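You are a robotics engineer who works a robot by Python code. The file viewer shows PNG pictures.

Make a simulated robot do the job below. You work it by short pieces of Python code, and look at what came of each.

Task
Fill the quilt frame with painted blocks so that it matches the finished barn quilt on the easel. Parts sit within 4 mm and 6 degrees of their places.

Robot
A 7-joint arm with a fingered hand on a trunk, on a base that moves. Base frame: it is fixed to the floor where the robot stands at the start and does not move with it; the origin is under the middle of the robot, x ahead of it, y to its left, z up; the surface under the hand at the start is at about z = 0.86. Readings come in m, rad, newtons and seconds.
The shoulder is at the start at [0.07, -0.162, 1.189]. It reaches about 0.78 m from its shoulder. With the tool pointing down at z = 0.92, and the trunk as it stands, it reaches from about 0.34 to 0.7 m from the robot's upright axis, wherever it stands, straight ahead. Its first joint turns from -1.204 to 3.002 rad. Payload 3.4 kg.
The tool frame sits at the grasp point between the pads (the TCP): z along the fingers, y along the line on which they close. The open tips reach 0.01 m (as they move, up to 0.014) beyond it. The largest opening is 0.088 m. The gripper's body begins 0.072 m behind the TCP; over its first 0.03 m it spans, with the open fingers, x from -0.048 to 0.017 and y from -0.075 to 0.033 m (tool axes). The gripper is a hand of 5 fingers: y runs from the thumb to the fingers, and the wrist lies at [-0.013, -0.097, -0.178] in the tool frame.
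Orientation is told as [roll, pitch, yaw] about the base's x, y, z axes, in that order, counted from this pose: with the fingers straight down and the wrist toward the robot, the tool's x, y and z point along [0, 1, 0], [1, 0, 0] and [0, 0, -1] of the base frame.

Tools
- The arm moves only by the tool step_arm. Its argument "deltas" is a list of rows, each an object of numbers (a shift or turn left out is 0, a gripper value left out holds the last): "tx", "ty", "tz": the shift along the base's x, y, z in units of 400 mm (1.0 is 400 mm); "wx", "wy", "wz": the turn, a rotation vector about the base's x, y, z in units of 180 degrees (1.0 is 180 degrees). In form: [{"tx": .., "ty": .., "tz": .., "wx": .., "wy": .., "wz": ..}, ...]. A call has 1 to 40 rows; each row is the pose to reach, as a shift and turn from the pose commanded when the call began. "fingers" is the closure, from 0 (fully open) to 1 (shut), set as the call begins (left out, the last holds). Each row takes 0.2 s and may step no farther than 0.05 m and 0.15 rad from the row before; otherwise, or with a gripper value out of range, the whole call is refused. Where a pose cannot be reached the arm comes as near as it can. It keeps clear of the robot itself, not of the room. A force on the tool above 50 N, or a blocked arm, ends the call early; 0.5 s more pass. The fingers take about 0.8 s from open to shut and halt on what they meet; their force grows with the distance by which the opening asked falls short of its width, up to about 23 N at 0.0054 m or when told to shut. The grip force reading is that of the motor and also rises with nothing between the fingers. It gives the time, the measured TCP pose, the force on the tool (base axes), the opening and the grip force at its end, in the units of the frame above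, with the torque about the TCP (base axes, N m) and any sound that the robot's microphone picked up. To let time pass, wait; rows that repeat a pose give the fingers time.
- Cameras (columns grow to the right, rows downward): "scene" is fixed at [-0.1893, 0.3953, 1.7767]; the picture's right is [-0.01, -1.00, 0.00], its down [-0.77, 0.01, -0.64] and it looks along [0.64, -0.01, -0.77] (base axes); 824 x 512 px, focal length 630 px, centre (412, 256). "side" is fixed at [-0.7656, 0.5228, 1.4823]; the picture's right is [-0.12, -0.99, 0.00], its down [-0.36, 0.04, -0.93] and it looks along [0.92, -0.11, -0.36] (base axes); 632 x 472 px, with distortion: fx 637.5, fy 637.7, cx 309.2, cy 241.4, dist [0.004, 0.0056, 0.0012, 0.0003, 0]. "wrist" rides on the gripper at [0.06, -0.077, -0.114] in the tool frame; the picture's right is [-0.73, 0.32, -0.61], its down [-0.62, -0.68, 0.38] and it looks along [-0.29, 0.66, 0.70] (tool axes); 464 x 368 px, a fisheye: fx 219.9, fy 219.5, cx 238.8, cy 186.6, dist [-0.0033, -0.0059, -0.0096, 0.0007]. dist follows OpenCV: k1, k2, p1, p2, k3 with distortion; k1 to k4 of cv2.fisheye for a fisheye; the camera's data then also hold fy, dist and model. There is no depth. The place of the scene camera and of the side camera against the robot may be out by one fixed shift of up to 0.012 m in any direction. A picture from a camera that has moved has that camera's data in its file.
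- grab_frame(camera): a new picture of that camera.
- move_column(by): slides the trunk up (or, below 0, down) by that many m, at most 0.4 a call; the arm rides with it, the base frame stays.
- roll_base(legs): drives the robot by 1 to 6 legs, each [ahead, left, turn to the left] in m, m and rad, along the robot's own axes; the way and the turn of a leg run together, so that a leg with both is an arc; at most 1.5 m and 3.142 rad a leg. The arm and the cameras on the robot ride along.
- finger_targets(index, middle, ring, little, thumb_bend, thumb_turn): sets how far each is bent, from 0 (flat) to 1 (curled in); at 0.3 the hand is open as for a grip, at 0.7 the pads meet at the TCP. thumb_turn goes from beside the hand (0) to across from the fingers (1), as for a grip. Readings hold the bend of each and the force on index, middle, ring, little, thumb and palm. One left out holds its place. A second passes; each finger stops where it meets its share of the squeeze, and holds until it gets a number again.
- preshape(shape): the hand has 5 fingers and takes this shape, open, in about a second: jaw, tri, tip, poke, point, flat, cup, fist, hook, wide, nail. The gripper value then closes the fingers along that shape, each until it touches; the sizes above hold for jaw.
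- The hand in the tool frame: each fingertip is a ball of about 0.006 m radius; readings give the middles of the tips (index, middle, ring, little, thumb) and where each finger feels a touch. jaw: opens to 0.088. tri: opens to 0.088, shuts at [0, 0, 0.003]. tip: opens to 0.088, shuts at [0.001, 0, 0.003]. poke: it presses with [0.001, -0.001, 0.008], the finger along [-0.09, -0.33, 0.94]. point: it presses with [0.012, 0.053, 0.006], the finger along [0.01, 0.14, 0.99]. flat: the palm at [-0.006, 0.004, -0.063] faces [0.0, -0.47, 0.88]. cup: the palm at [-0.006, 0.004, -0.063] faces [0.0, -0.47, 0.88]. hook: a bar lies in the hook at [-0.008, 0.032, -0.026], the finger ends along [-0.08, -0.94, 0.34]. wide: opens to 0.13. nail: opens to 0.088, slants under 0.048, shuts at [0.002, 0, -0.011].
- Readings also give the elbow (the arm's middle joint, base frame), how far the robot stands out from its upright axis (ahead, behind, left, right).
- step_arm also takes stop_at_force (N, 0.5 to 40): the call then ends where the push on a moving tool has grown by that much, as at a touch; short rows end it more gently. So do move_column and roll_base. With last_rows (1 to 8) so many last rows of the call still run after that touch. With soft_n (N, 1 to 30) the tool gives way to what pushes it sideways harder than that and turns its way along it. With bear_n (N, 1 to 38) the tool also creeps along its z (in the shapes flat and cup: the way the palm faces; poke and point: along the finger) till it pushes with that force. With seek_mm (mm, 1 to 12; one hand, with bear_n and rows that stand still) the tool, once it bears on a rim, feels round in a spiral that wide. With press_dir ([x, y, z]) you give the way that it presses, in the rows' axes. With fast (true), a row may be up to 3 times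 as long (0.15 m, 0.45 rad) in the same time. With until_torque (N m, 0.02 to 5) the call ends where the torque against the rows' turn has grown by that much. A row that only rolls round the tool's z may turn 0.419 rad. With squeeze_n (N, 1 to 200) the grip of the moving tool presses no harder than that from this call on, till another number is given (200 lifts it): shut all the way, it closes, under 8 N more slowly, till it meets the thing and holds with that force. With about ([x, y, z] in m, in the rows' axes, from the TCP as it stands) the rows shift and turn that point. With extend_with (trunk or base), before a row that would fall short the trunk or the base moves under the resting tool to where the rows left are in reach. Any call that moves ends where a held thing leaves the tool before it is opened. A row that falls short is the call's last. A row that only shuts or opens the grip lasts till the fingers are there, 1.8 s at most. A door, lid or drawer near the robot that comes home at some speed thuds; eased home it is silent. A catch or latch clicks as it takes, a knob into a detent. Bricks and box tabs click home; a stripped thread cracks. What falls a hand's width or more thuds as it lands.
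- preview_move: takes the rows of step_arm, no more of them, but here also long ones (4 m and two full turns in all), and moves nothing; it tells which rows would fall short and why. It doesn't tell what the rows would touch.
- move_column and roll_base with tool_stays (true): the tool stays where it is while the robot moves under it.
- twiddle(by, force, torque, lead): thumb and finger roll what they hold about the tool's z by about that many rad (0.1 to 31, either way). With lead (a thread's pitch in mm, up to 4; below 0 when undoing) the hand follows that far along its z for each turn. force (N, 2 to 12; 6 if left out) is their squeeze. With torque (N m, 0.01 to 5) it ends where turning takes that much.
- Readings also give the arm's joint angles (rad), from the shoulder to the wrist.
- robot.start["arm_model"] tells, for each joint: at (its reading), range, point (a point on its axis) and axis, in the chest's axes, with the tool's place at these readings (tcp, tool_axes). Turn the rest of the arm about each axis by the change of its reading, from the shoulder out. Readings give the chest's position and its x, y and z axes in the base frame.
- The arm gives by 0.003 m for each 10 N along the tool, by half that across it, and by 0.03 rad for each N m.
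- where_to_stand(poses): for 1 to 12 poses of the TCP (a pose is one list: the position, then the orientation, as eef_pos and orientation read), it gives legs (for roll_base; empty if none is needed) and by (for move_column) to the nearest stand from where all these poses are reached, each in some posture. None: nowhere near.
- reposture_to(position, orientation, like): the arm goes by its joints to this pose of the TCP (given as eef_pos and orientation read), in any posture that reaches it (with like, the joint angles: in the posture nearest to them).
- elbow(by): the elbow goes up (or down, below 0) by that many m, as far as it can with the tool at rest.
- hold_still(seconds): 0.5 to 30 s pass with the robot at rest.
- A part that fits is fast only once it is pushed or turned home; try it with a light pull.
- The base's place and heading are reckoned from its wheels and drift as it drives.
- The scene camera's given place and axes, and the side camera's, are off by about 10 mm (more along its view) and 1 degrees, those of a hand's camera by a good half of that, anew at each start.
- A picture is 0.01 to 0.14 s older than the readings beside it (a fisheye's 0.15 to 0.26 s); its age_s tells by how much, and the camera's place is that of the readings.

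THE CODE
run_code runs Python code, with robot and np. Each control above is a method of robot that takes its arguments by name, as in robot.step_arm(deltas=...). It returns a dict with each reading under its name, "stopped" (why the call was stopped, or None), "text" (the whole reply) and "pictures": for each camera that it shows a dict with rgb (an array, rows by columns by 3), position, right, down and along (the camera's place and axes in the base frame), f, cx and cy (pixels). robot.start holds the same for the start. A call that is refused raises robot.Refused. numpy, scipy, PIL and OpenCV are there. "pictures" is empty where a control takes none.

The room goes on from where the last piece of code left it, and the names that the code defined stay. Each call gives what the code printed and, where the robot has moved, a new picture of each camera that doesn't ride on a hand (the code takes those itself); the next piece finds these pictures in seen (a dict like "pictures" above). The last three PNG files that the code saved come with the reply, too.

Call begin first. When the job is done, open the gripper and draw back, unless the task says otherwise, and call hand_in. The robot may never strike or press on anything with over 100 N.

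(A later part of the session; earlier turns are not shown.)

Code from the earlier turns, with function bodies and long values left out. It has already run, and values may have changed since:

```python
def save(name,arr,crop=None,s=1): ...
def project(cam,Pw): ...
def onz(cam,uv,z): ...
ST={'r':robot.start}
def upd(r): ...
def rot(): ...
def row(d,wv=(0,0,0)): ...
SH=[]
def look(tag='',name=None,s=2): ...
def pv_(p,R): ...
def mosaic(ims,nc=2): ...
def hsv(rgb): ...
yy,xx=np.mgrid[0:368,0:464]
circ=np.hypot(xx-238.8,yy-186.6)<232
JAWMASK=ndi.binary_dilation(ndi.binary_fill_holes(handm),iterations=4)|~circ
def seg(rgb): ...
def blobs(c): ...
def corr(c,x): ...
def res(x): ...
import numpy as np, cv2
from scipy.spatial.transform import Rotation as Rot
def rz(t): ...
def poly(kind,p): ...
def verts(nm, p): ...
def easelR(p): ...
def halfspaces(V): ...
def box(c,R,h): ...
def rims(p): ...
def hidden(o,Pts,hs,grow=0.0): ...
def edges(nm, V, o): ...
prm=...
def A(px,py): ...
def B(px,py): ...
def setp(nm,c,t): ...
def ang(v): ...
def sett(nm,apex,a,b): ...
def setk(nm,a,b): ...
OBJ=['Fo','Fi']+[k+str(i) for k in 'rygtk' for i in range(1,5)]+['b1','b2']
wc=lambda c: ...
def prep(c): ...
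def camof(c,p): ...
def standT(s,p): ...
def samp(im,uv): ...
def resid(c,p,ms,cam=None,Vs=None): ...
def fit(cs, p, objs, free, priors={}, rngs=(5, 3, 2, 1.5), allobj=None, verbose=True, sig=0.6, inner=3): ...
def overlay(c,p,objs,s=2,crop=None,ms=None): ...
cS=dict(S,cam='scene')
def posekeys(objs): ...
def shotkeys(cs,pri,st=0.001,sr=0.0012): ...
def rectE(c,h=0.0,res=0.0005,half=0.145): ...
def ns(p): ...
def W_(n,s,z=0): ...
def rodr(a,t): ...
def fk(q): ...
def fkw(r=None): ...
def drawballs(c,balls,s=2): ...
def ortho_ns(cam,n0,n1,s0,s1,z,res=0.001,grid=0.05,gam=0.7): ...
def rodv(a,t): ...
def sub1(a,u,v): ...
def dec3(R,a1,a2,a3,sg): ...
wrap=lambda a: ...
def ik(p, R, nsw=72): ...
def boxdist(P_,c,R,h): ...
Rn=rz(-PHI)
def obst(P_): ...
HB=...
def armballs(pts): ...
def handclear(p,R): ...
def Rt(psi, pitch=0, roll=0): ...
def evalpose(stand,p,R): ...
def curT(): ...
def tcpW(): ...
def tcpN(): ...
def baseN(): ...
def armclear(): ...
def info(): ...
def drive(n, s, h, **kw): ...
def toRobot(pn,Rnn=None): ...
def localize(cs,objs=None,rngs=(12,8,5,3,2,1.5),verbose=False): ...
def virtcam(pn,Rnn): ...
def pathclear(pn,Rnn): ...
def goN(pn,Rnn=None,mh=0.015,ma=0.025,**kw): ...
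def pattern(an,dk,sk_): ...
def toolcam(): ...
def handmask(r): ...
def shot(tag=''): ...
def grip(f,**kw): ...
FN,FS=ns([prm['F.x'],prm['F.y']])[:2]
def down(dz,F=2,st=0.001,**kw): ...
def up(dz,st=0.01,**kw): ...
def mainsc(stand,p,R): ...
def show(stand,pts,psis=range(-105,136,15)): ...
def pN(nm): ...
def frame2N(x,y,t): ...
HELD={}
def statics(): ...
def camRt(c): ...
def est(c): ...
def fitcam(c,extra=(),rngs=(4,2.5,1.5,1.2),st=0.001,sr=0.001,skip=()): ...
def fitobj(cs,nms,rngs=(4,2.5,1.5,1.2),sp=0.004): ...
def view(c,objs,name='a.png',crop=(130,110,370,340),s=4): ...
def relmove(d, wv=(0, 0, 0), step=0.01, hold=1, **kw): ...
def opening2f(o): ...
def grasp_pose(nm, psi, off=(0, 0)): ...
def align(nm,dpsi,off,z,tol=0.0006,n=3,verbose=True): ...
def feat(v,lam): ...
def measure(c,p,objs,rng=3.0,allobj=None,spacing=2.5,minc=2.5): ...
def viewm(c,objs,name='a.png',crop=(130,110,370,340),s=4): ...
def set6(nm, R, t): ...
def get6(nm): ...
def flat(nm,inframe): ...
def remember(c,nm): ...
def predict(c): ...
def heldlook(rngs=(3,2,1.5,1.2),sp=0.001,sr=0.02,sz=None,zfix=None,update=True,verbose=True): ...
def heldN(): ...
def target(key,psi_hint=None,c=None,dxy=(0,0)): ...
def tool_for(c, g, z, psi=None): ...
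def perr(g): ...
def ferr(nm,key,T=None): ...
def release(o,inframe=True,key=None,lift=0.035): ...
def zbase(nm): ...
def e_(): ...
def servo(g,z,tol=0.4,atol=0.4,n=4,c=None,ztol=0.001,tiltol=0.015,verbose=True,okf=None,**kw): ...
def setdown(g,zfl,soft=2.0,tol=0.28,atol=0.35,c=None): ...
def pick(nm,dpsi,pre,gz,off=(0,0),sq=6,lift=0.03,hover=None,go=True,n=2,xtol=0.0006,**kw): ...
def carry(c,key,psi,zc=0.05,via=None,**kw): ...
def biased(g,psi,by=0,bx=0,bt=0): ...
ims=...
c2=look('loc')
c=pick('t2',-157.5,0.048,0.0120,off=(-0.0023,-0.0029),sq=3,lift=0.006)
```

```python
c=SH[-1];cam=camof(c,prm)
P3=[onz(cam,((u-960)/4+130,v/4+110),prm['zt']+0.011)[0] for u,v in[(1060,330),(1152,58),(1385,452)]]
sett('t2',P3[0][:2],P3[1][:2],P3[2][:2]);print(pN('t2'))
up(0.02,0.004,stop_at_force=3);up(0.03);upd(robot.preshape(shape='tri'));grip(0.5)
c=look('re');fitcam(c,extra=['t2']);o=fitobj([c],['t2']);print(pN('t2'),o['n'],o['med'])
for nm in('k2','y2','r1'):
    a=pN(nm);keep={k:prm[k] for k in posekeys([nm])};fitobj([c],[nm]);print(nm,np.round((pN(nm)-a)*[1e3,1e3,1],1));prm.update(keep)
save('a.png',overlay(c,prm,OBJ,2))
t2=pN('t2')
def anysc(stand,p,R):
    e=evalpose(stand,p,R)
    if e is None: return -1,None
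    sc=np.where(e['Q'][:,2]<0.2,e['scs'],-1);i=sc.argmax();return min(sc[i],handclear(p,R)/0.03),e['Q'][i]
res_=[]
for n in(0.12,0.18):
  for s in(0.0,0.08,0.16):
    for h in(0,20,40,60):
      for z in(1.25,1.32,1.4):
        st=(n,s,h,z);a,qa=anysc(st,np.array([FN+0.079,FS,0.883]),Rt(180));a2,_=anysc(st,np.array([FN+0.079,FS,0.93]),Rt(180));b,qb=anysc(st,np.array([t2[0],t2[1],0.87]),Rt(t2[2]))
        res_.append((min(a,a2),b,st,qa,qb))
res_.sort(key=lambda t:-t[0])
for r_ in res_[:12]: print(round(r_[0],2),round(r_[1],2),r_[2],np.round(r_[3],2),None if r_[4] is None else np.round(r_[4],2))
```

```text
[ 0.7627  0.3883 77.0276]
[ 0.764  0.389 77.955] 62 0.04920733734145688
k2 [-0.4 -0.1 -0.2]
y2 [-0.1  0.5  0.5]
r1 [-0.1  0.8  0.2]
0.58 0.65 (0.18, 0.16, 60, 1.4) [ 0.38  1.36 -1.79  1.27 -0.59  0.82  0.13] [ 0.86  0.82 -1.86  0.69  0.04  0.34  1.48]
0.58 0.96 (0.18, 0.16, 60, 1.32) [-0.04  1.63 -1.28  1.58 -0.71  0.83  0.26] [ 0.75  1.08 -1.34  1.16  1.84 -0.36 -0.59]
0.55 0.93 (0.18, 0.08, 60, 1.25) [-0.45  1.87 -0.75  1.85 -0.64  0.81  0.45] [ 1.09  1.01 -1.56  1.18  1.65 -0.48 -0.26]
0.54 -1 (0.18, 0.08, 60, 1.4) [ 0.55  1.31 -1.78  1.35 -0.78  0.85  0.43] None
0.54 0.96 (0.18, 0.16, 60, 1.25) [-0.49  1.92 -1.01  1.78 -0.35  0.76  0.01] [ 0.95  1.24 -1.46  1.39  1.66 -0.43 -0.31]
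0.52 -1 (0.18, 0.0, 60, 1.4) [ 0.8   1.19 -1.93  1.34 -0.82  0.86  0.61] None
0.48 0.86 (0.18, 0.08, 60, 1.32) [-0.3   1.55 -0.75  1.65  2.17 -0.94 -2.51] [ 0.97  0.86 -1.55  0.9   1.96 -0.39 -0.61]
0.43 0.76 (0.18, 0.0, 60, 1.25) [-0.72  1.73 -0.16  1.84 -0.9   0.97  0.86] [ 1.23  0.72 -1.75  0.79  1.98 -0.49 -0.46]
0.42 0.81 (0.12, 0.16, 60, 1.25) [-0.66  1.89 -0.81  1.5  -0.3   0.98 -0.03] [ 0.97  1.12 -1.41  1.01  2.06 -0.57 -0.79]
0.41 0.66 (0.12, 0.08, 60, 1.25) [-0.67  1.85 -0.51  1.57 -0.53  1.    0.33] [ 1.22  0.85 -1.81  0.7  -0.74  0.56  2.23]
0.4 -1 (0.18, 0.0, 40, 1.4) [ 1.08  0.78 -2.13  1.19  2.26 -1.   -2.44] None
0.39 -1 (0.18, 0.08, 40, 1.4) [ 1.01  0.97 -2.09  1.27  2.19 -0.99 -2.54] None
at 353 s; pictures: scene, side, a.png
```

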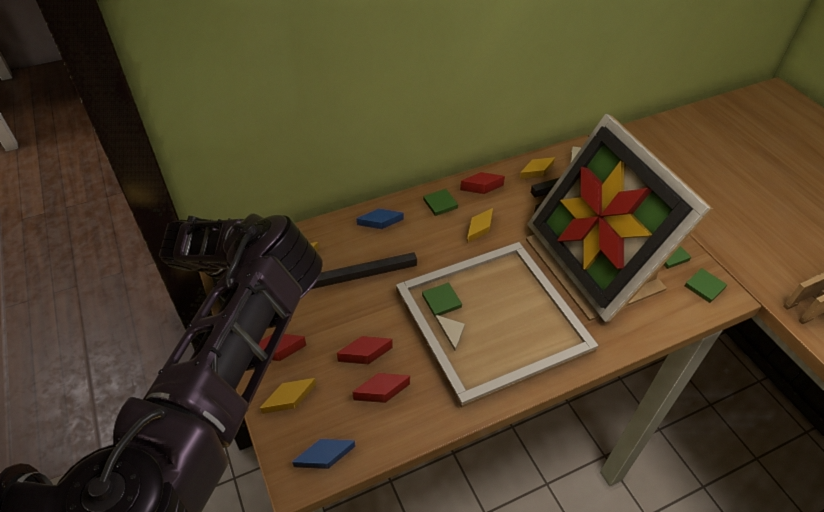

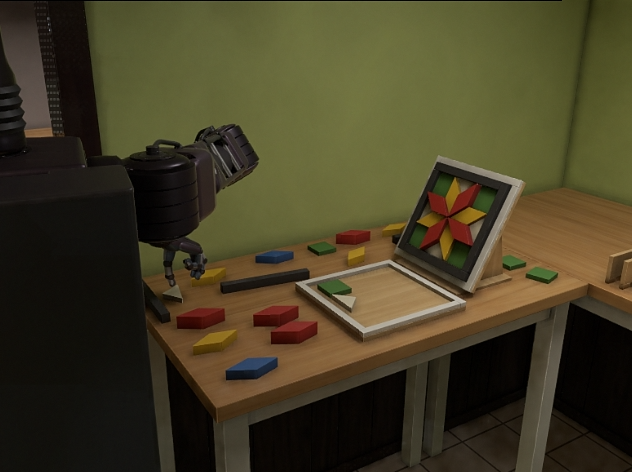

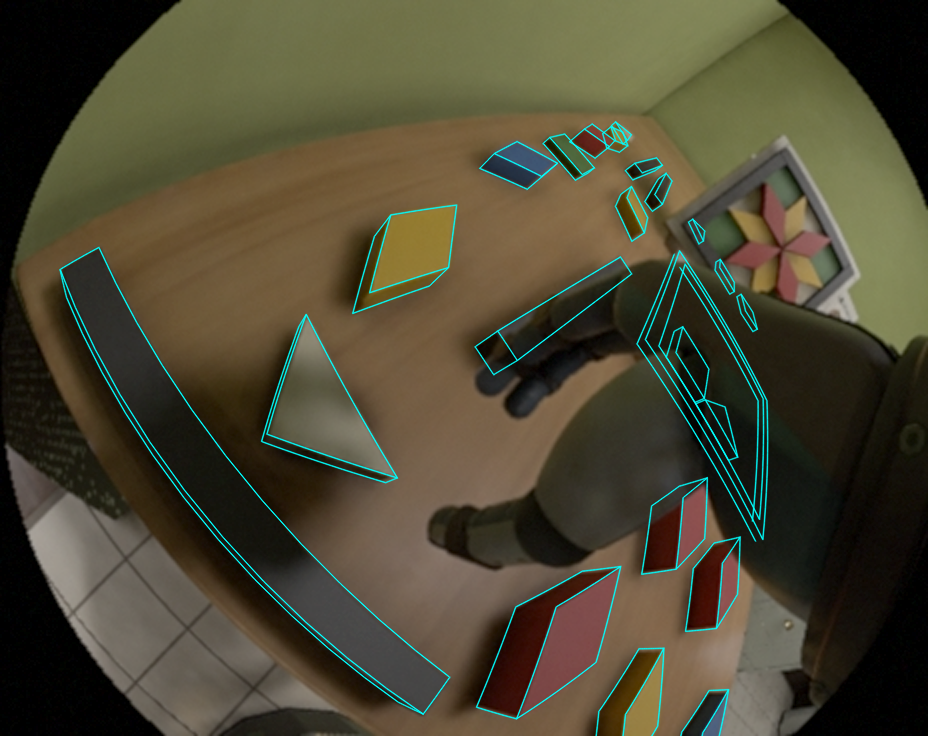

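```python
LEGS=[np.array([0.392,0.428]),np.array([0.392,-0.415])]
def baseclear(n,s,h):
    d=min(np.linalg.norm(np.maximum(np.abs(np.array([n,s])-l)-0.025,0)) for l in LEGS)-0.262
    d=min(d,s+0.44-0.262)
    pts=np.array([[-0.06,0.12],[-0.06,-0.12],[-0.22,0.12],[-0.22,-0.12]])@rz(np.radians(h))[:2,:2].T+[n,s]
    if s<0.75: d=min(d,(0.342-pts[:,0]).min())
    return d
def driveclear(way):
    st=np.array(baseN()[:3]);Rs,ts=curT();p,R,pts=fkw();pts=(pts@Rs.T+ts)@Rn.T;B_,rr=armballs(pts[[1,3,4,5]]);pn,Rq=tcpN()
    B_=np.vstack([B_,pn+HB[:,:3]@Rq.T]);rr=np.r_[rr,HB[:,3]]
    if HELD: V=verts(HELD['nm'],prm)@Rn.T;B_=np.vstack([B_,pn+np.array([[0,0,-0.012]])]);rr=np.r_[rr,0.11 if HELD['nm'][0]=='k' else 0.05]
    loc=(B_-[st[0],st[1],0])@rz(np.radians(st[2]));a=b=1;cur=st
    for w_ in way:
        for t in np.linspace(0,1,20):
            x=cur*(1-t)+np.array(w_)*t;a=min(a,(obst(loc@rz(np.radians(x[2])).T+[x[0],x[1],0])-rr).min());b=min(b,baseclear(*x))
        cur=np.array(w_,float)
    return round(a,3),round(b,3)
def route(way,ma=0.04,mb=0.02):
    # each waypoint is a pure shift or a pure turn
    a,b=driveclear(way);print('route clearance',a,b,'tcp z',round(tcpN()[0][2],3))
    if a<ma or b<mb or tcpN()[0][2]<0.93: raise RuntimeError('route not clear')
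    for w_ in way:
        r=drive(*w_)
        if r and r['stopped']: raise RuntimeError('base stopped')
goN((0.70,0.42,1.0),Rt(-20));upd(robot.move_column(by=0.12));info()
route([(0.05,0.74,-10),(0.05,0.5,-10),(0.05,0.5,60),(0.05,0.16,60),(0.18,0.16,60)]);info()
c=look('loc');save('a.png',overlay(c,prm,OBJ,2))
```

```text
t 357.7 tcpN [0.6995 0.4185 1.1199] rpy [  0.1  -0.3 -19.8] F [0.1, 0.1, 0.0] open 0.0434 ff [0.0, 0.0, 0.0, 0.1, 0.0, 0.0] q [1.766, 0.897, -2.131, 1.819, 0.874, -0.929, 1.435] clear (0.248, 0.145, array([0.4039, 0.3076, 1.4046])) base [ 0.196  0.743 -9.919  1.379]
route clearance 0.145 0.045 tcp z 1.12
t 371.2 tcpN [0.6534 0.5271 1.121 ] rpy [ 0.1 -0.1 50.3] F [0.0, 1.0, 0.3] open 0.0434 ff [0.0, 0.0, 0.0, 0.0, 0.0, 0.0] q [1.768, 0.899, -2.129, 1.819, 0.876, -0.929, 1.431] clear (0.174, 0.178, array([0.6587, 0.2114, 1.4054])) base [ 0.177  0.162 59.982  1.38 ]
at 372 s; pictures: scene, side, a.png
```

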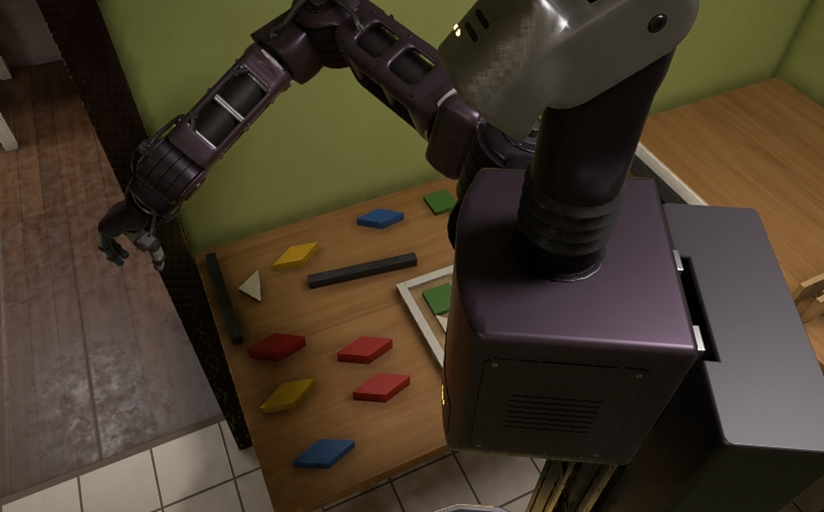

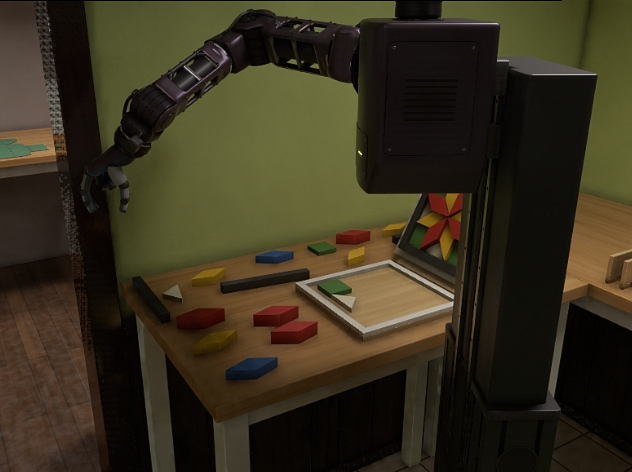

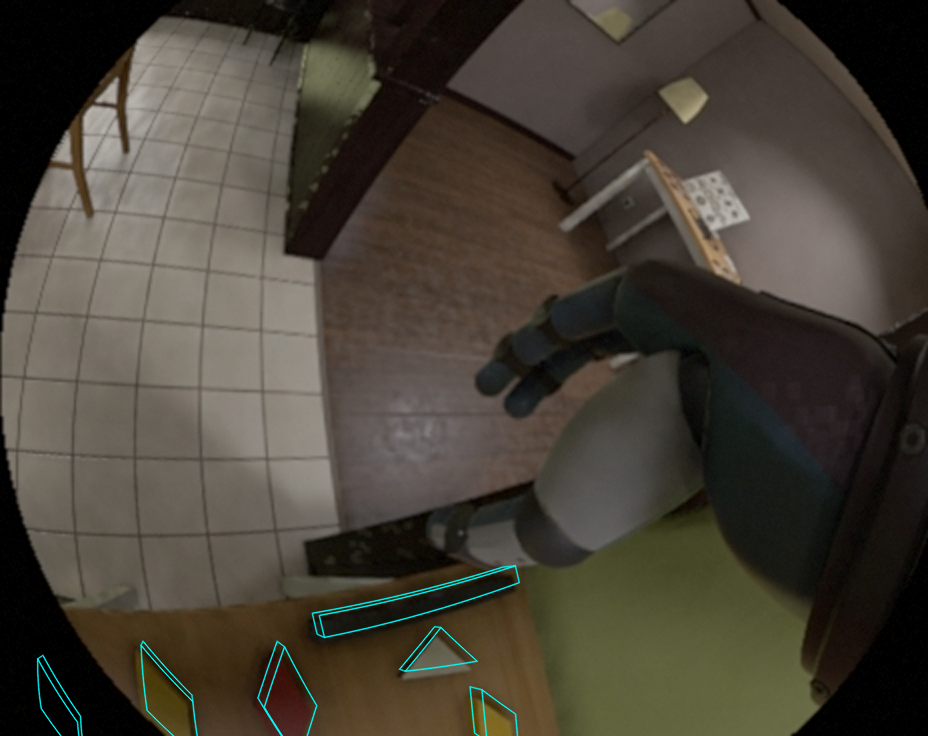

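```python
goN((0.66,0.25,1.02),Rt(30));c=look('loc');localize([c]);info()
goN((0.72,0.33,0.97),Rt(55));c2=look('loc');localize([c,c2]);info()
save('a.png',np.hstack([overlay(c,prm,OBJ,1.5),overlay(c2,prm,OBJ,1.5)]))
def listik(p,R,st=None,k=3):
    e=evalpose(st or baseN(),np.array(p),R)
    if e is None: print('none');return
    for i in range(0,len(e['Q']),k):
        if e['Q'][i,2]<0.2 and e['mgs'][i]>0.1: print('  ',np.round(e['Q'][i],2),'cl',round(e['cls'][i],2),'el',np.round(e['els'][i],2))
t2=pN('t2')
for p,psi in[((t2[0],t2[1],0.92),78),((t2[0],t2[1],0.87),78),((FN+0.079,FS,0.883),180)]:
    print(p,psi);listik(p,Rt(psi))
```

```text
stand 9 [np.float64(0.0091), np.float64(0.0106), np.float64(0.0162)] med 0.123 n 558 inl 0.93
t 375.2 tcpN [0.6701 0.2549 1.0196] rpy [-0.  -0.2 30.8] F [0.8, -0.3, 0.4] open 0.0434 ff [0.0, 0.1, 0.0, 0.0, 0.1, 0.0] q [1.415, 1.618, -2.251, 2.271, 0.164, -0.986, 1.834] clear (0.197, 0.16, array([ 0.6362, -0.0077,  1.3602])) base [ 0.186  0.16  60.554  1.38 ]
stand 9 [np.float64(0.0089), np.float64(0.0104), np.float64(0.0169)] med 0.164 n 919 inl 0.92
t 377.6 tcpN [0.7175 0.3306 0.9691] rpy [ 0.2  0.2 54.5] F [-1.0, -0.1, 0.0] open 0.0434 ff [0.1, 0.0, 0.1, 0.0, 0.1, 0.1] q [1.363, 1.351, -2.231, 1.813, 0.182, -0.476, 1.627] clear (0.168, 0.115, array([0.6649, 0.069 , 1.3432])) base [ 0.186  0.16  60.594  1.38 ]
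(np.float64(0.7639733428894308), np.float64(0.3889831582604086), 0.92) 78
   [ 1.23  1.02 -2.24  1.16  0.29  0.15  1.37] cl 0.1 el [0.66 0.16 1.3 ]
   [ 0.99  1.08 -1.8   1.16 -0.8   0.2   2.26] cl 0.1 el [0.65 0.13 1.28]
   [ 0.71  1.08 -1.33  1.16 -1.3   0.33  2.55] cl 0.1 el [0.64 0.12 1.26]
   [ 0.47  1.02 -0.9   1.16 -1.56  0.48  2.61] cl 0.1 el [0.63 0.1  1.23]
   [ 0.32  0.92 -0.54  1.16 -1.75  0.64  2.58] cl 0.1 el [0.61 0.1  1.2 ]
   [ 0.24  0.8  -0.26  1.16 -1.92  0.79  2.52] cl 0.1 el [0.59 0.1  1.17]
   [ 0.22  0.67 -0.01  1.16 -2.07  0.93  2.44] cl 0.1 el [0.57 0.12 1.15]
   [ 1.29  0.99 -2.37  1.16 -2.5  -0.17 -2.06] cl 0.1 el [0.66 0.17 1.31]
   [ 0.99  1.08 -1.8   1.16  2.34 -0.2  -0.88] cl 0.1 el [0.65 0.13 1.28]
   [ 0.71  1.08 -1.33  1.16  1.84 -0.33 -0.59] cl 0.1 el [0.64 0.12 1.26]
   [ 0.47  1.02 -0.9   1.16  1.58 -0.48 -0.53] cl 0.1 el [0.63 0.1  1.23]
   [ 0.32  0.92 -0.54  1.16  1.39 -0.64 -0.56] cl 0.1 el [0.61 0.1  1.2 ]
   [ 0.24  0.8  -0.26  1.16  1.22 -0.78 -0.62] cl 0.1 el [0.59 0.1  1.17]
   [ 0.22  0.67 -0.01  1.16  1.07 -0.93 -0.71] cl 0.1 el [0.57 0.12 1.15]
(np.float64(0.7639733428894308), np.float64(0.3889831582604086), 0.87) 78
   [ 1.14  0.83 -2.45  0.9   0.98  0.33  0.89] cl 0.1 el [0.64 0.2  1.27]
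   [ 1.02  0.9  -2.12  0.9   0.43  0.25  1.22] cl 0.1 el [0.64 0.18 1.26]
   [ 0.86  0.94 -1.75  0.9  -0.29  0.24  1.73] cl 0.1 el [0.64 0.16 1.24]
   [ 0.68  0.93 -1.37  0.9  -0.88  0.31  2.1 ] cl 0.1 el [0.63 0.14 1.22]
   [ 0.52  0.89 -1.    0.9  -1.27  0.42  2.27] cl 0.1 el [0.62 0.13 1.2 ]
   [ 0.4   0.82 -0.67  0.9  -1.54  0.54  2.31] cl 0.1 el [0.6  0.13 1.18]
   [ 0.33  0.73 -0.38  0.9  -1.76  0.66  2.29] cl 0.1 el [0.58 0.13 1.16]
   [ 0.3   0.63 -0.12  0.9  -1.95  0.78  2.24] cl 0.1 el [0.57 0.14 1.15]
   [ 0.3   0.53  0.12  0.9  -2.13  0.89  2.17] cl 0.1 el [0.55 0.15 1.13]
   [ 1.1   0.86 -2.34  0.9  -2.32 -0.3  -2.16] cl 0.1 el [0.64 0.2  1.26]
   [ 0.68  0.93 -1.37  0.9   2.26 -0.31 -1.04] cl 0.1 el [0.63 0.14 1.22]
   [ 0.52  0.89 -1.    0.9   1.88 -0.42 -0.88] cl 0.1 el [0.62 0.13 1.2 ]
   [ 0.4   0.82 -0.67  0.9   1.6  -0.54 -0.83] cl 0.1 el [0.6  0.13 1.18]
   [ 0.33  0.73 -0.38  0.9   1.39 -0.66 -0.85] cl 0.1 el [0.58 0.13 1.16]
   [ 0.3   0.63 -0.12  0.9   1.19 -0.78 -0.9 ] cl 0.1 el [0.57 0.14 1.15]
   [ 0.3   0.53  0.12  0.9   1.01 -0.89 -0.97] cl 0.1 el [0.55 0.15 1.13]
(np.float64(0.5974782950003561), np.float64(0.014717668218188968), 0.883) 180
   [ 0.58  1.43 -2.01  1.38 -0.56  0.78  0.13] cl 0.11 el [0.64 0.02 1.32]
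   [-0.46  1.4  -0.77  1.38 -0.87  0.89  0.31] cl 0.11 el [ 0.62 -0.02  1.31]
   [-0.78  1.27 -0.25  1.38 -1.13  1.04  0.43] cl 0.11 el [ 0.59 -0.05  1.29]
   [-0.83  1.11  0.01  1.38 -1.35  1.21  0.5 ] cl 0.11 el [ 0.56 -0.07  1.27]
   [-0.19  1.43 -1.11  1.38  2.37 -0.85 -2.88] cl 0.11 el [ 0.62 -0.01  1.31]
   [-0.73  1.32 -0.37  1.38  2.09 -0.99 -2.74] cl 0.11 el [ 0.6  -0.04  1.3 ]
   [-0.83  1.17 -0.06  1.38  1.86 -1.16 -2.66] cl 0.11 el [ 0.57 -0.06  1.28]
at 378 s; pictures: scene, side, a.png
```

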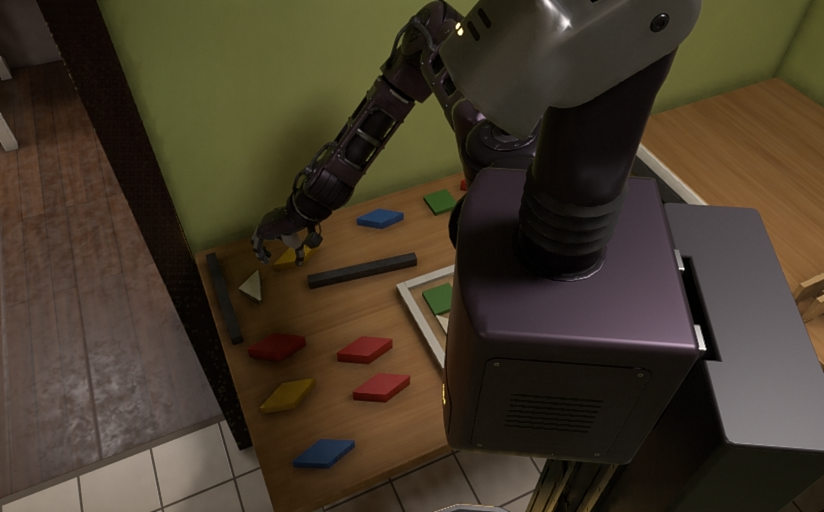

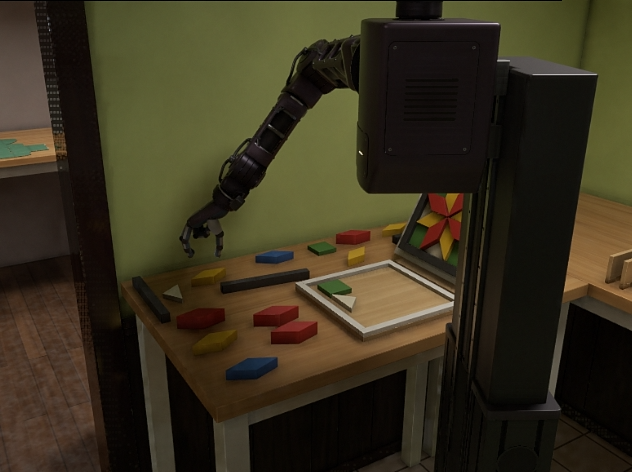

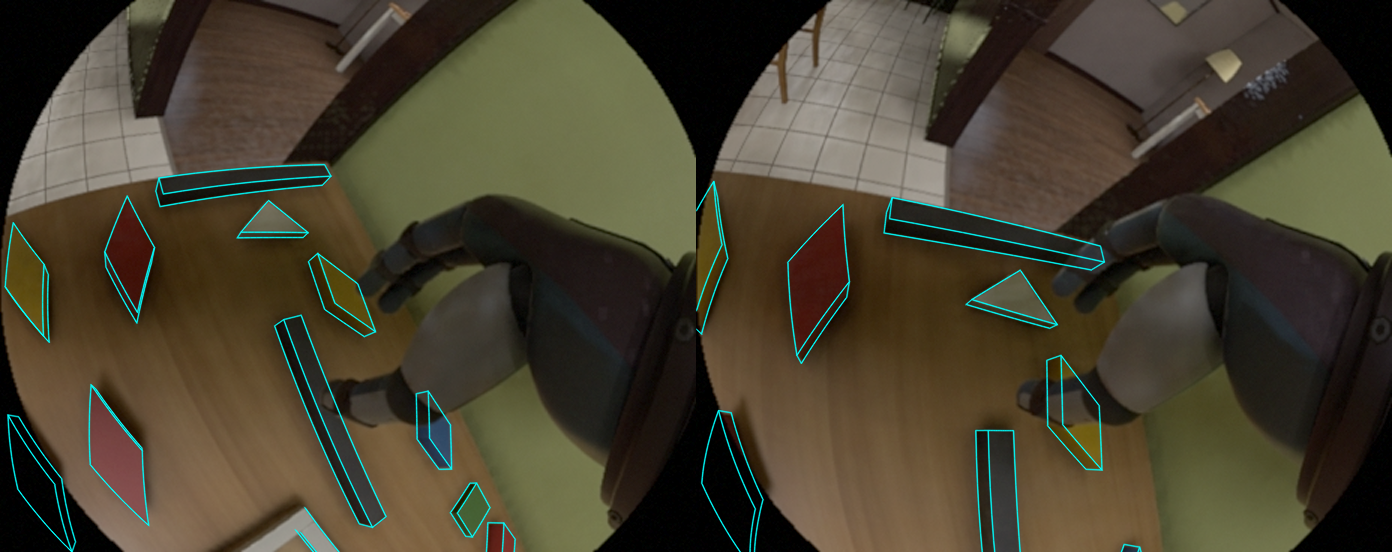

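```python
def q_(): return np.round(ST['r']['joint angles'],2)
for f in(0.4,0.7,1.0):
    goN((0.72+(t2[0]-0.72)*f,0.33+(t2[1]+0.004-0.33)*f,0.97-0.055*f),Rt(55+23*f));print(q_(),armclear())
c=pick('t2',0,0.040,0.0120,off=(0,0.004),sq=4,lift=0.045);print(q_())
view(c,['t2','k2']);
```

```text
[ 1.32  1.24 -2.23  1.59  0.16 -0.24  1.57] (0.145, 0.098, array([0.6692, 0.1016, 1.3318]))
[ 1.27  1.14 -2.21  1.4   0.14 -0.07  1.54] (0.121, 0.088, array([0.669 , 0.129 , 1.3185]))
[ 1.18  1.02 -2.16  1.16  0.12  0.13  1.52] (0.096, 0.078, array([0.6635, 0.1587, 1.2956]))
  aligned [-0.1 -0.3 -0. ] [0.1 0.1 0.2]
  at grasp 0 [-0.3 -1.   0.2] ff [0.0, 0.0, 0.1, 0.0, 0.1, 0.0]
  closed 0.0265 [2.1, 2.4, 0.0, 0.1, 4.0, 0.1] moved [-0.4  1.   1.3] 57 0.11 touch [[0.0048, 0.0168, 0.004], [-0.004, 0.0162, 0.0028], None, None, [0.0003, -0.0171, 0.0028]]
held t2 cam 158 0.23 obj 50 0.23 slip(tool) [ 0.3  0.1 -0.4] [ 0.4 -0.3  0. ] in tool [ 0.7 -3.9 12.1] pose [ 0.7641  0.3891 79.3204] z 0.9042 tilt [-0.3  0.4] ff [2.3, 2.4, 0.0, 0.1, 4.2, 0.0] open 0.0289
[ 1.2   1.03 -2.18  1.17  0.11  0.12  1.52]
at 393 s; pictures: scene, side, a.png
```

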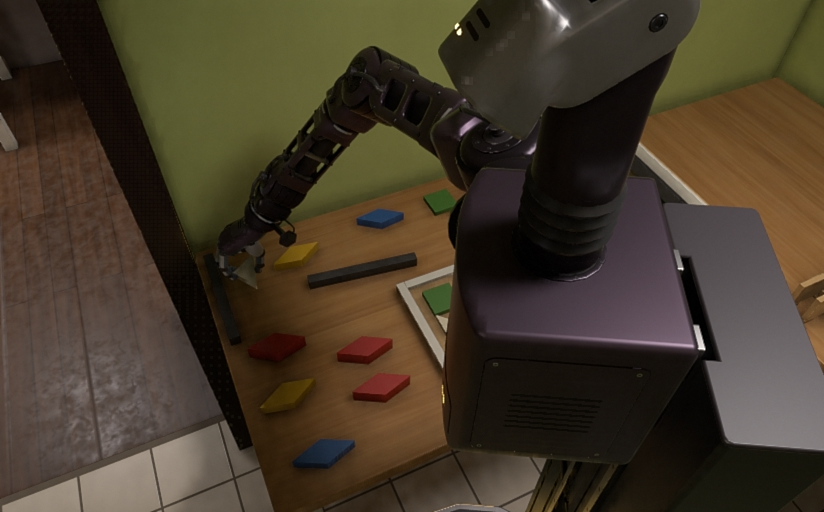

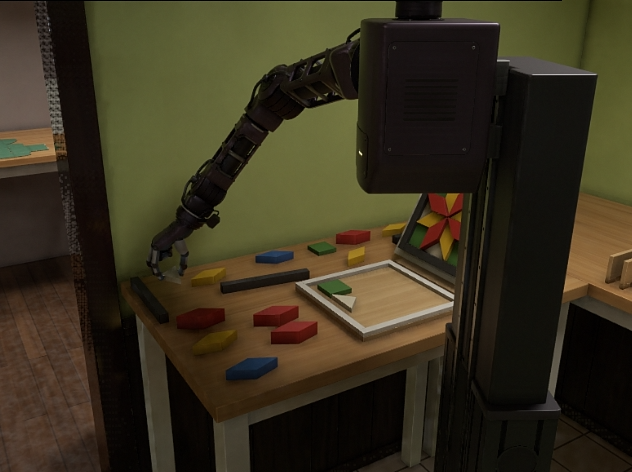

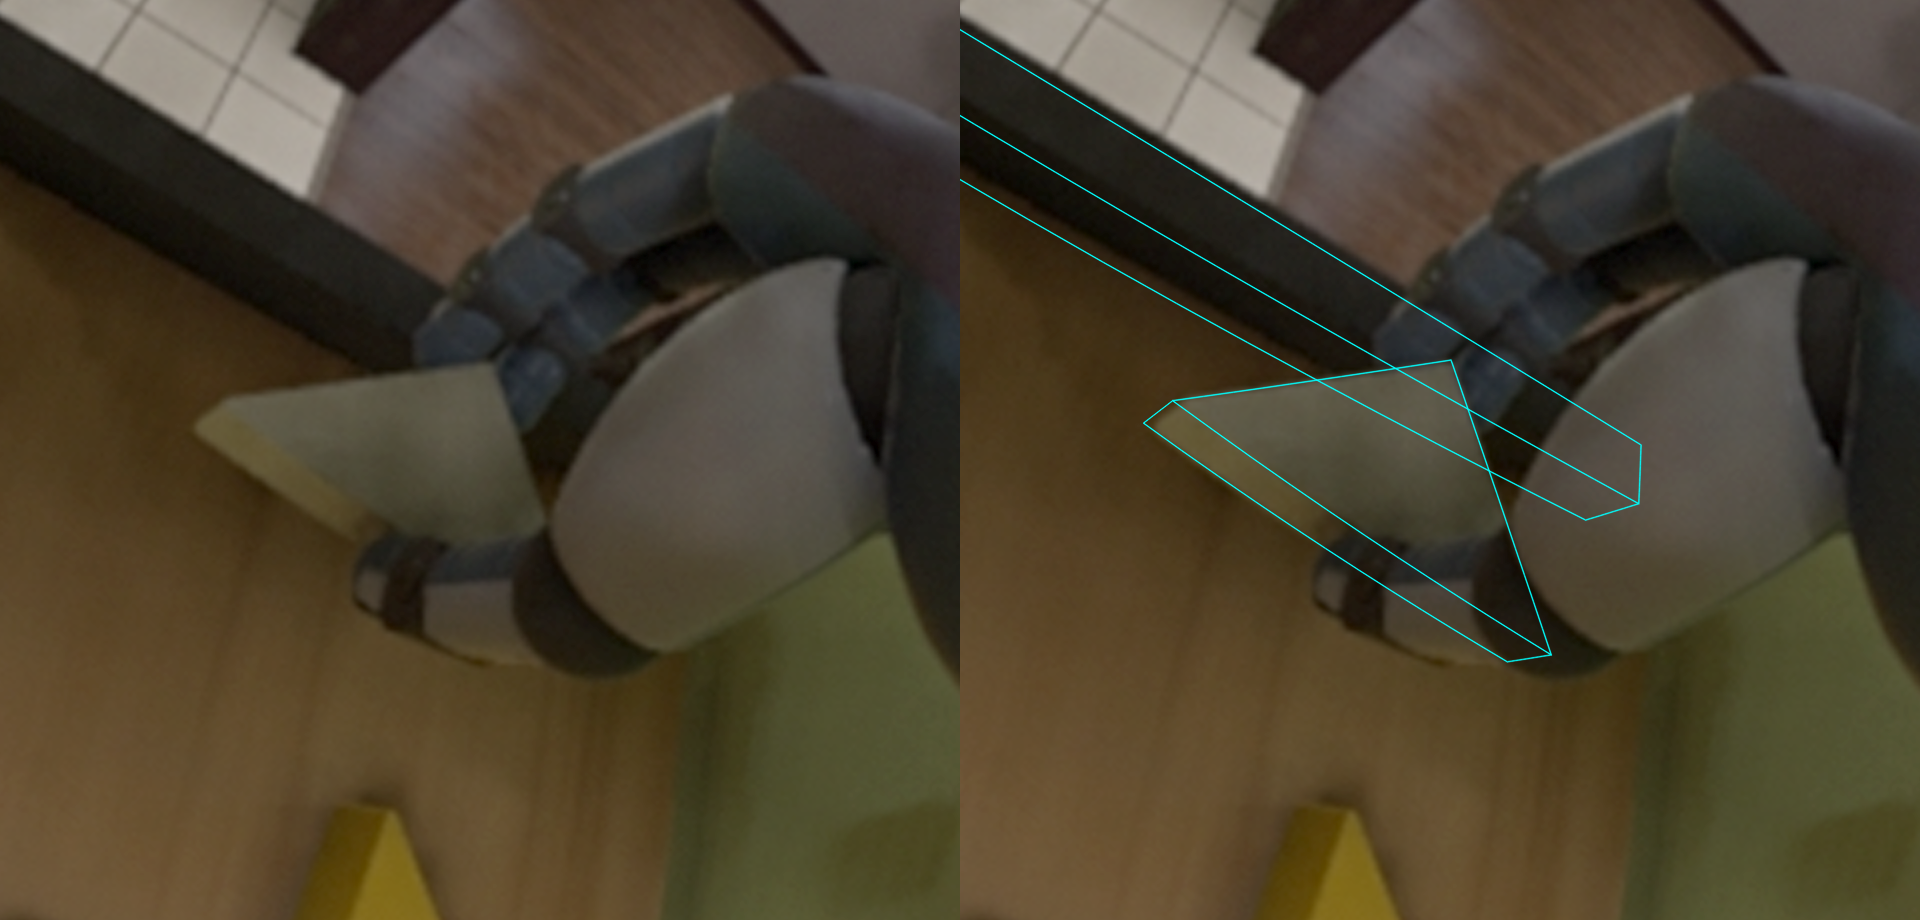

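```python
for p,psi in[((0.745,0.38,0.925),95),((0.72,0.35,0.93),112),((0.68,0.28,0.935),130),((0.64,0.19,0.935),148),((0.61,0.10,0.935),165)]:
    goN(p,Rt(psi),step=0.03,astep=0.1);print(q_(),armclear(),ST['r']['finger forces'])
c=heldlook()
g=carry(c,('t',0),180)
c,e=servo(biased(g,180,by=0.35),prm['zf']+0.016,n=4,tol=0.8,atol=0.7)
viewm(c,OBJ,crop=(0,0,464,368),s=2);
```

```text
[ 1.23  1.06 -2.19  1.18 -0.    0.34  1.38] (0.088, 0.096, array([0.6657, 0.1486, 1.3058])) [2.4, 2.5, 0.0, 0.0, 4.2, 0.0]
[ 1.24  1.13 -2.2   1.23 -0.13  0.51  1.23] (0.086, 0.104, array([0.6675, 0.1303, 1.3139])) [2.4, 2.5, 0.0, 0.0, 4.2, 0.1]
[ 1.24  1.26 -2.23  1.38 -0.3   0.63  1.04] (0.1, 0.126, array([0.6655, 0.0893, 1.3254])) [2.4, 2.5, 0.0, 0.1, 4.0, 0.0]
[ 1.13  1.46 -2.16  1.55 -0.55  0.73  0.86] (0.124, 0.158, array([0.6529, 0.0321, 1.3394])) [2.4, 2.6, 0.0, 0.0, 4.1, 0.0]
[ 1.04  1.57 -2.18  1.62 -0.7   0.81  0.61] (0.146, 0.184, array([0.6406, 0.0009, 1.3515])) [2.5, 2.5, 0.0, 0.1, 4.1, 0.0]
held t2 cam 540 0.15 obj 55 0.09 slip(tool) [-0.2 -0.   0.1] [0.6 0.2 0.3] in tool [ 0.5 -3.9 12.1] pose [  0.6127   0.1008 166.4668] z 0.9235 tilt [0.3 0.5] ff [2.4, 2.5, 0.1, 0.0, 4.1, 0.0] open 0.0289
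t 401.5 tcpN [0.5992 0.0146 0.9312] rpy [ -0.3  -0.6 178.9] F [0.2, 0.8, -0.4] open 0.0282 ff [2.7, 2.4, 0.0, 0.0, 4.1, 0.0] q [0.929, 1.618, -2.238, 1.569, -0.731, 0.834, 0.281] clear (0.154, 0.135, array([ 0.6319, -0.0161,  1.3607])) base [ 0.186  0.16  60.594  1.381]
  servo 5 (3.16 0.64 -0.33|33.3) (-1.80 -0.50 -2.05|-0.3) (0.17 0.62 0.86|0.1) (0.30 -0.35 1.72|0.1) NOT CONVERGED tilt [-0.8 -0.5] F [-0.19, 0.32, -0.17] in tool [ 0.2 -4.9 12.4]
at 406 s; pictures: scene, side, a.png
```

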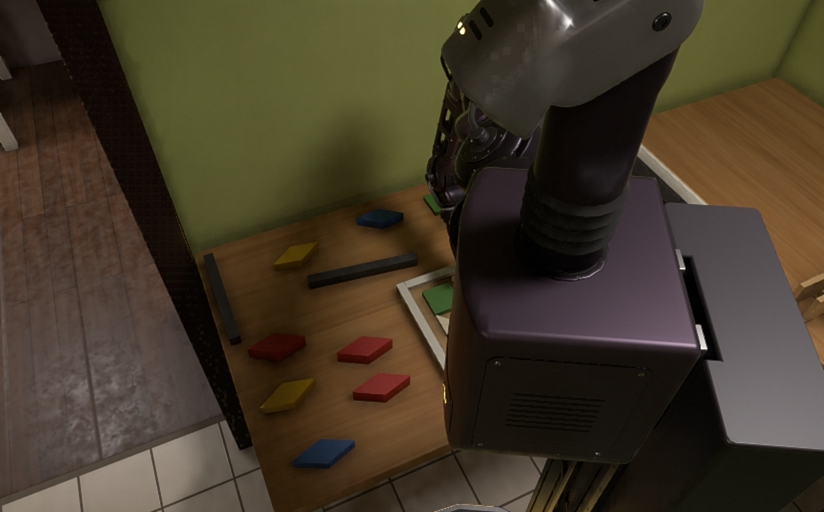

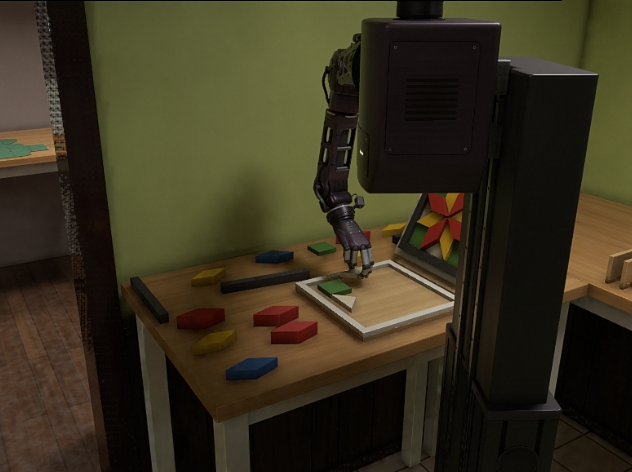

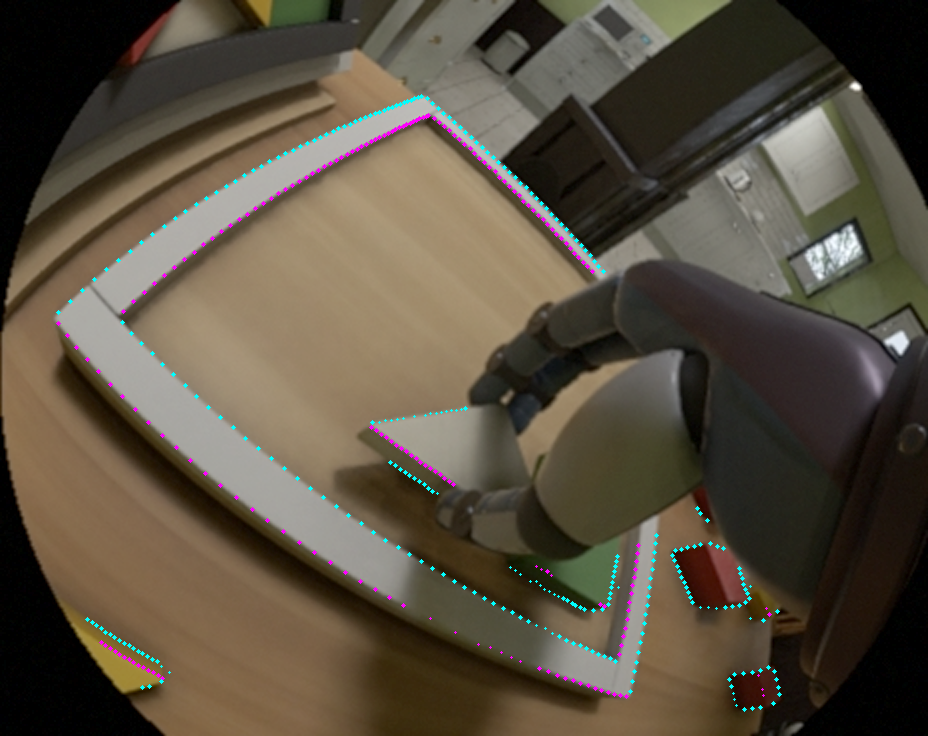

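```python
def thumbmask(r):
    tips=project(toolcam(),np.array(r['fingertips']));M=np.zeros((368,464),np.uint8)
    def cap(a,ra,b,rb):
        for t in np.linspace(0,1,14): cv2.circle(M,tuple(int(round(v)) for v in np.array(a)*(1-t)+np.array(b)*t),int(ra*(1-t)+rb*t+0.5),1,-1)
    th=tips[4];mcp=np.array([281,265])+(th-[224,263.5])*np.array([0.25,0.35])*(1 if th[1]<263.5 else 0.3)
    cap(th,13.5,th*0.75+mcp*0.25+[0,2],16);cap(th*0.75+mcp*0.25+[0,2],16,mcp,22);cap(mcp+[8,-14],24,(313,221)+(mcp-[281,265])*0.5,42)
    return (M>0)|(JAWMASK&(xx>310))|~circ
def heldlook(rngs=(2.5,1.5,1.2),sp=0.0006,sr=0.012,sz=None,zfix=None,update=True,verbose=True,c=None):
    nm=HELD['nm'];c=c or look('held')
    pri={};shotkeys([c],pri);predict(c);o=fitcam(c);predict(c)
    R0_,t0_=get6(nm)
    ks=[nm+'.'+a for a in('x','y','z','t','rx','ry')];pri={k:(prm[k],sp if i<3 else sr) for i,k in enumerate(ks)}
    if sz: pri[nm+'.z']=(prm[nm+'.z'],sz)
    if zfix is not None: pri[nm+'.z']=(zfix,0.0001)
    ch=dict(c,mask=thumbmask(c['reading'])) if nm[0]!='k' else c
    o2=fit([ch],prm,[nm],ks,pri,rngs=rngs,verbose=False);ST['ch']=ch
    R,t=get6(nm);p,Rt_=est(c);Rw=Rn.T@Rt_
    if verbose: print('held',nm,'cam',o['n'],round(o['med'],2),'obj',o2 and o2['n'],o2 and round(o2['med'],2),'slip(tool)',np.round(Rw.T@(t-t0_)*1e3,1),np.round(np.degrees(Rw.T@Rot.from_matrix(R@R0_.T).as_rotvec()),1),'in tool',np.round(Rw.T@(t-Rn.T@p)*1e3,1),'pose',pN(nm),'z',round(t[2],4),'tilt',np.round(np.degrees([prm[nm+'.rx'],prm[nm+'.ry']]),1),'ff',ST['r']['finger forces'],'open',ST['r']['opening'])
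    if update and o2: remember(c,nm)
    return c
for i in range(3): heldlook(c=c,sp=0.002,sr=0.03)
ims=[(255*(cv2.resize(np.ascontiguousarray(s_['rgb'][180:290,165:290]),None,fx=5,fy=5,interpolation=cv2.INTER_CUBIC)/255.)**0.7) for s_ in SH[-5:]]
ims.append(viewm(ST['ch'],['t2'],None,crop=(165,180,290,290),s=5))
save('a.png',mosaic(ims,3))
```

```text
held t2 cam 415 0.16 obj 55 0.06 slip(tool) [ 0.2 -0.1 -0.6] [-0.2 -0.1 -0.3] in tool [ 0.4 -5.  11.8] pose [  0.6018   0.0141 181.9551] z 0.8869 tilt [-0.9 -0.8] ff [3.1, 3.7, 0.0, 0.0, 4.2, 0.1] open 0.0289
held t2 cam 415 0.16 obj 56 0.06 slip(tool) [ 0.  -0.1 -0.2] [ 0.1  0.  -0. ] in tool [ 0.5 -5.1 11.7] pose [  0.6019   0.014  181.99  ] z 0.8871 tilt [-0.9 -0.7] ff [3.1, 3.7, 0.0, 0.0, 4.2, 0.1] open 0.0289
held t2 cam 415 0.16 obj 56 0.06 slip(tool) [ 0.  -0.1 -0.1] [ 0.1  0.  -0. ] in tool [ 0.5 -5.2 11.6] pose [  0.602    0.014  182.0103] z 0.8871 tilt [-0.9 -0.6] ff [3.1, 3.7, 0.0, 0.0, 4.2, 0.1] open 0.0289
at 406 s; pictures: a.png
```

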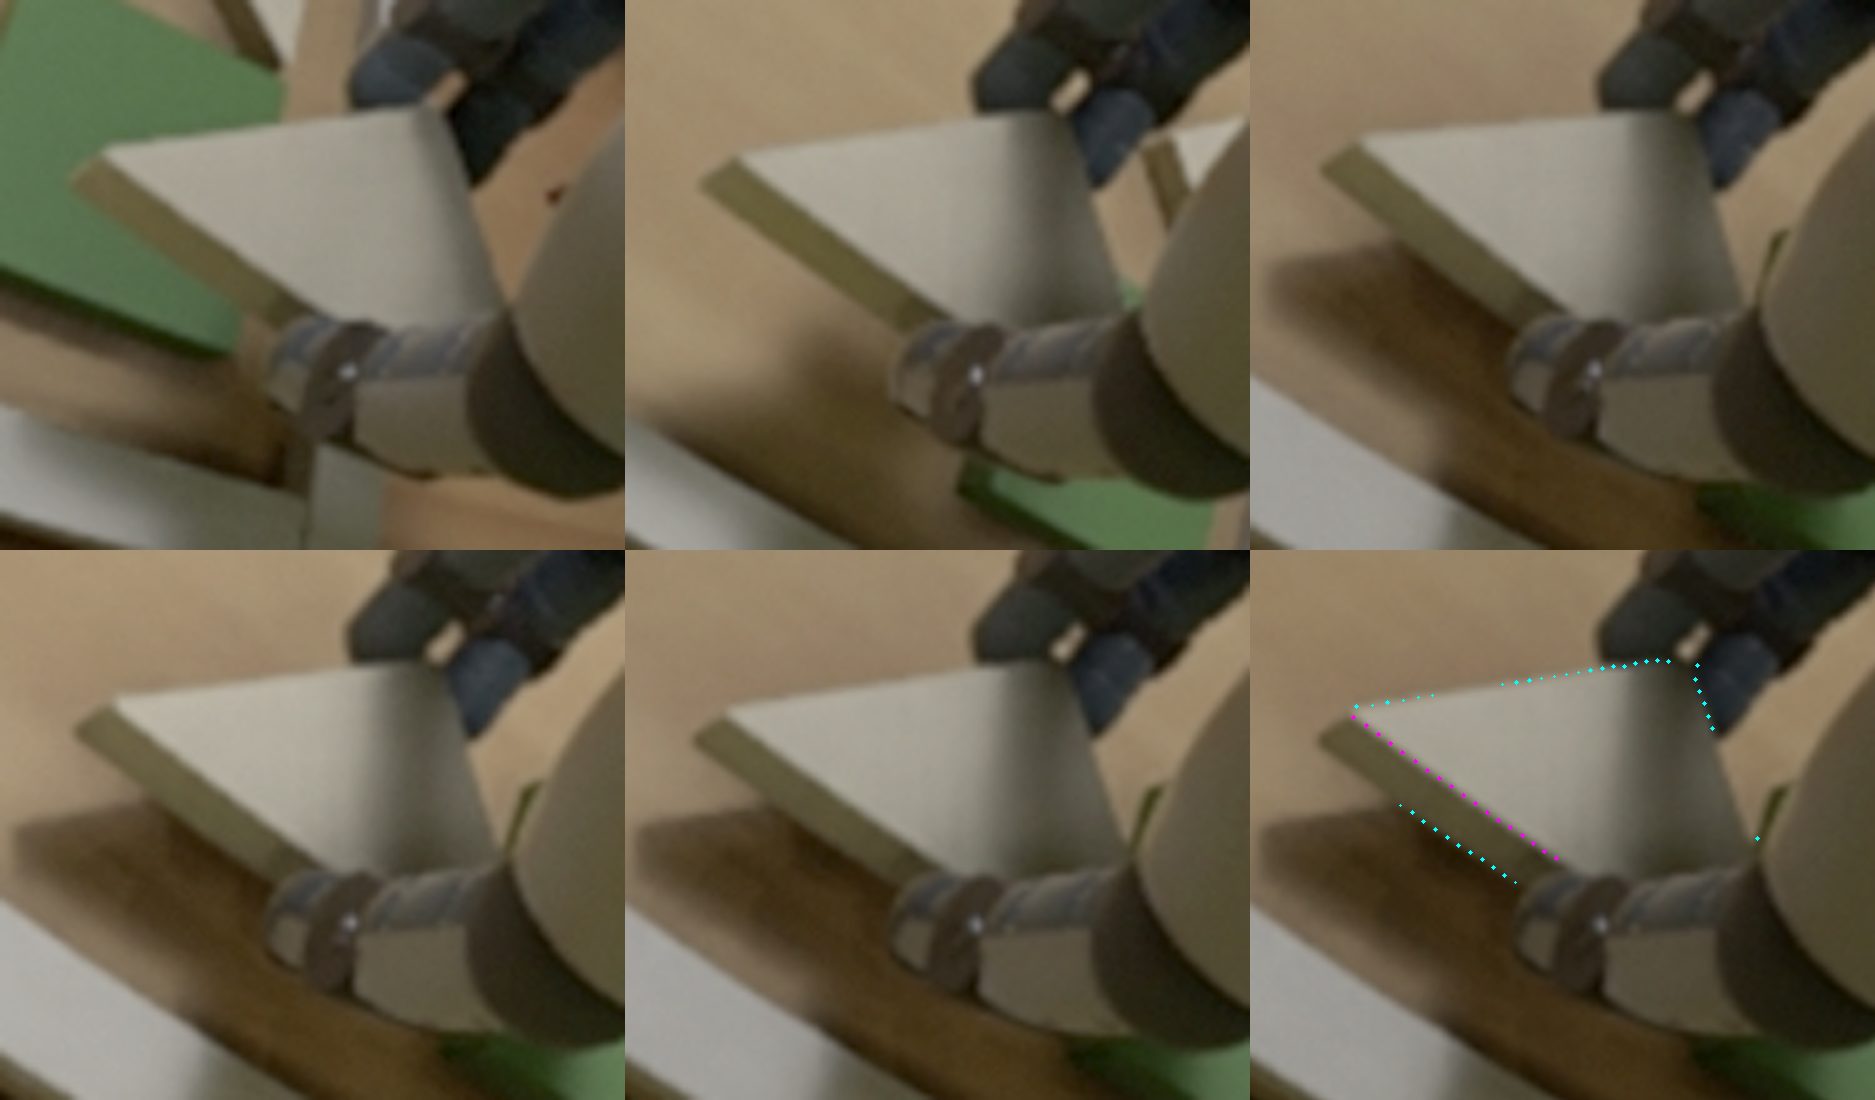

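```python
for i in range(4): c=heldlook(sp=0.001,sr=0.03,sz=0.0003);print(ST['r']['fingertips'][:2],ST['r']['fingertips'][4])
grip(1.0,squeeze_n=2.0)
for i in range(3): c=heldlook(sp=0.001,sr=0.03,sz=0.0003)
```

```text
held t2 cam 421 0.16 obj 55 0.06 slip(tool) [ 0.1  0.  -0. ] [-0.1  0.1 -0.1] in tool [ 0.6 -5.1 11.6] pose [  0.6019   0.0139 182.0891] z 0.8872 tilt [-0.8 -0.7] ff [3.0, 3.1, 0.0, 0.1, 4.1, 0.0] open 0.0293
[[0.0072, 0.0198, 0.0031], [-0.0065, 0.019, 0.0024]] [0.0003, -0.0232, 0.0024]
held t2 cam 422 0.17 obj 61 0.07 slip(tool) [ 0.   0.1 -0. ] [ 0.3 -0.   0.5] in tool [ 0.6 -5.1 11.5] pose [  0.6019   0.0138 181.5443] z 0.8872 tilt [-0.7 -0.4] ff [3.1, 3.2, 0.0, 0.1, 4.1, 0.0] open 0.0293
[[0.0072, 0.0198, 0.0031], [-0.0065, 0.019, 0.0024]] [0.0003, -0.0232, 0.0024]
held t2 cam 419 0.15 obj 61 0.08 slip(tool) [-0. -0. -0.] [ 0.1 -0.   0. ] in tool [ 0.6 -5.1 11.5] pose [  0.6019   0.0138 181.5322] z 0.8872 tilt [-0.8 -0.3] ff [3.0, 3.2, 0.1, 0.0, 4.1, 0.1] open 0.0293
[[0.0072, 0.0198, 0.0031], [-0.0065, 0.019, 0.0024]] [0.0003, -0.0232, 0.0024]
held t2 cam 431 0.15 obj 61 0.08 slip(tool) [ 0. -0. -0.] [-0.1 -0.1  0.1] in tool [ 0.7 -5.1 11.5] pose [  0.602    0.0138 181.439 ] z 0.8872 tilt [-0.9 -0.4] ff [3.0, 3.3, 0.0, 0.0, 4.1, 0.0] open 0.0293
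[[0.0072, 0.0198, 0.0031], [-0.0065, 0.019, 0.0024]] [0.0003, -0.0232, 0.0024]
held t2 cam 422 0.17 obj 60 0.08 slip(tool) [ 0.3 -0.1  0. ] [0.3 1.3 0.6] in tool [ 1.  -5.2 11.5] pose [  0.602    0.0135 180.9043] z 0.8872 tilt [ 0.4 -0.1] ff [1.9, 2.2, 0.0, 0.1, 2.4, 0.0] open 0.0292
held t2 cam 421 0.16 obj 59 0.07 slip(tool) [-0.  0. -0.] [-0.2  0.8 -0.4] in tool [ 1.  -5.2 11.5] pose [  0.602    0.0135 181.3069] z 0.8872 tilt [ 1.2 -0.3] ff [1.9, 2.2, 0.1, 0.0, 2.5, 0.0] open 0.0292
held t2 cam 421 0.15 obj 61 0.06 slip(tool) [ 0.1  0.  -0. ] [-0.2  0.4 -0.1] in tool [ 1.1 -5.2 11.5] pose [  0.602    0.0134 181.477 ] z 0.8872 tilt [ 1.6 -0.5] ff [1.8, 2.2, 0.0, 0.0, 2.5, 0.0] open 0.0292
at 411 s; pictures: scene, side
```

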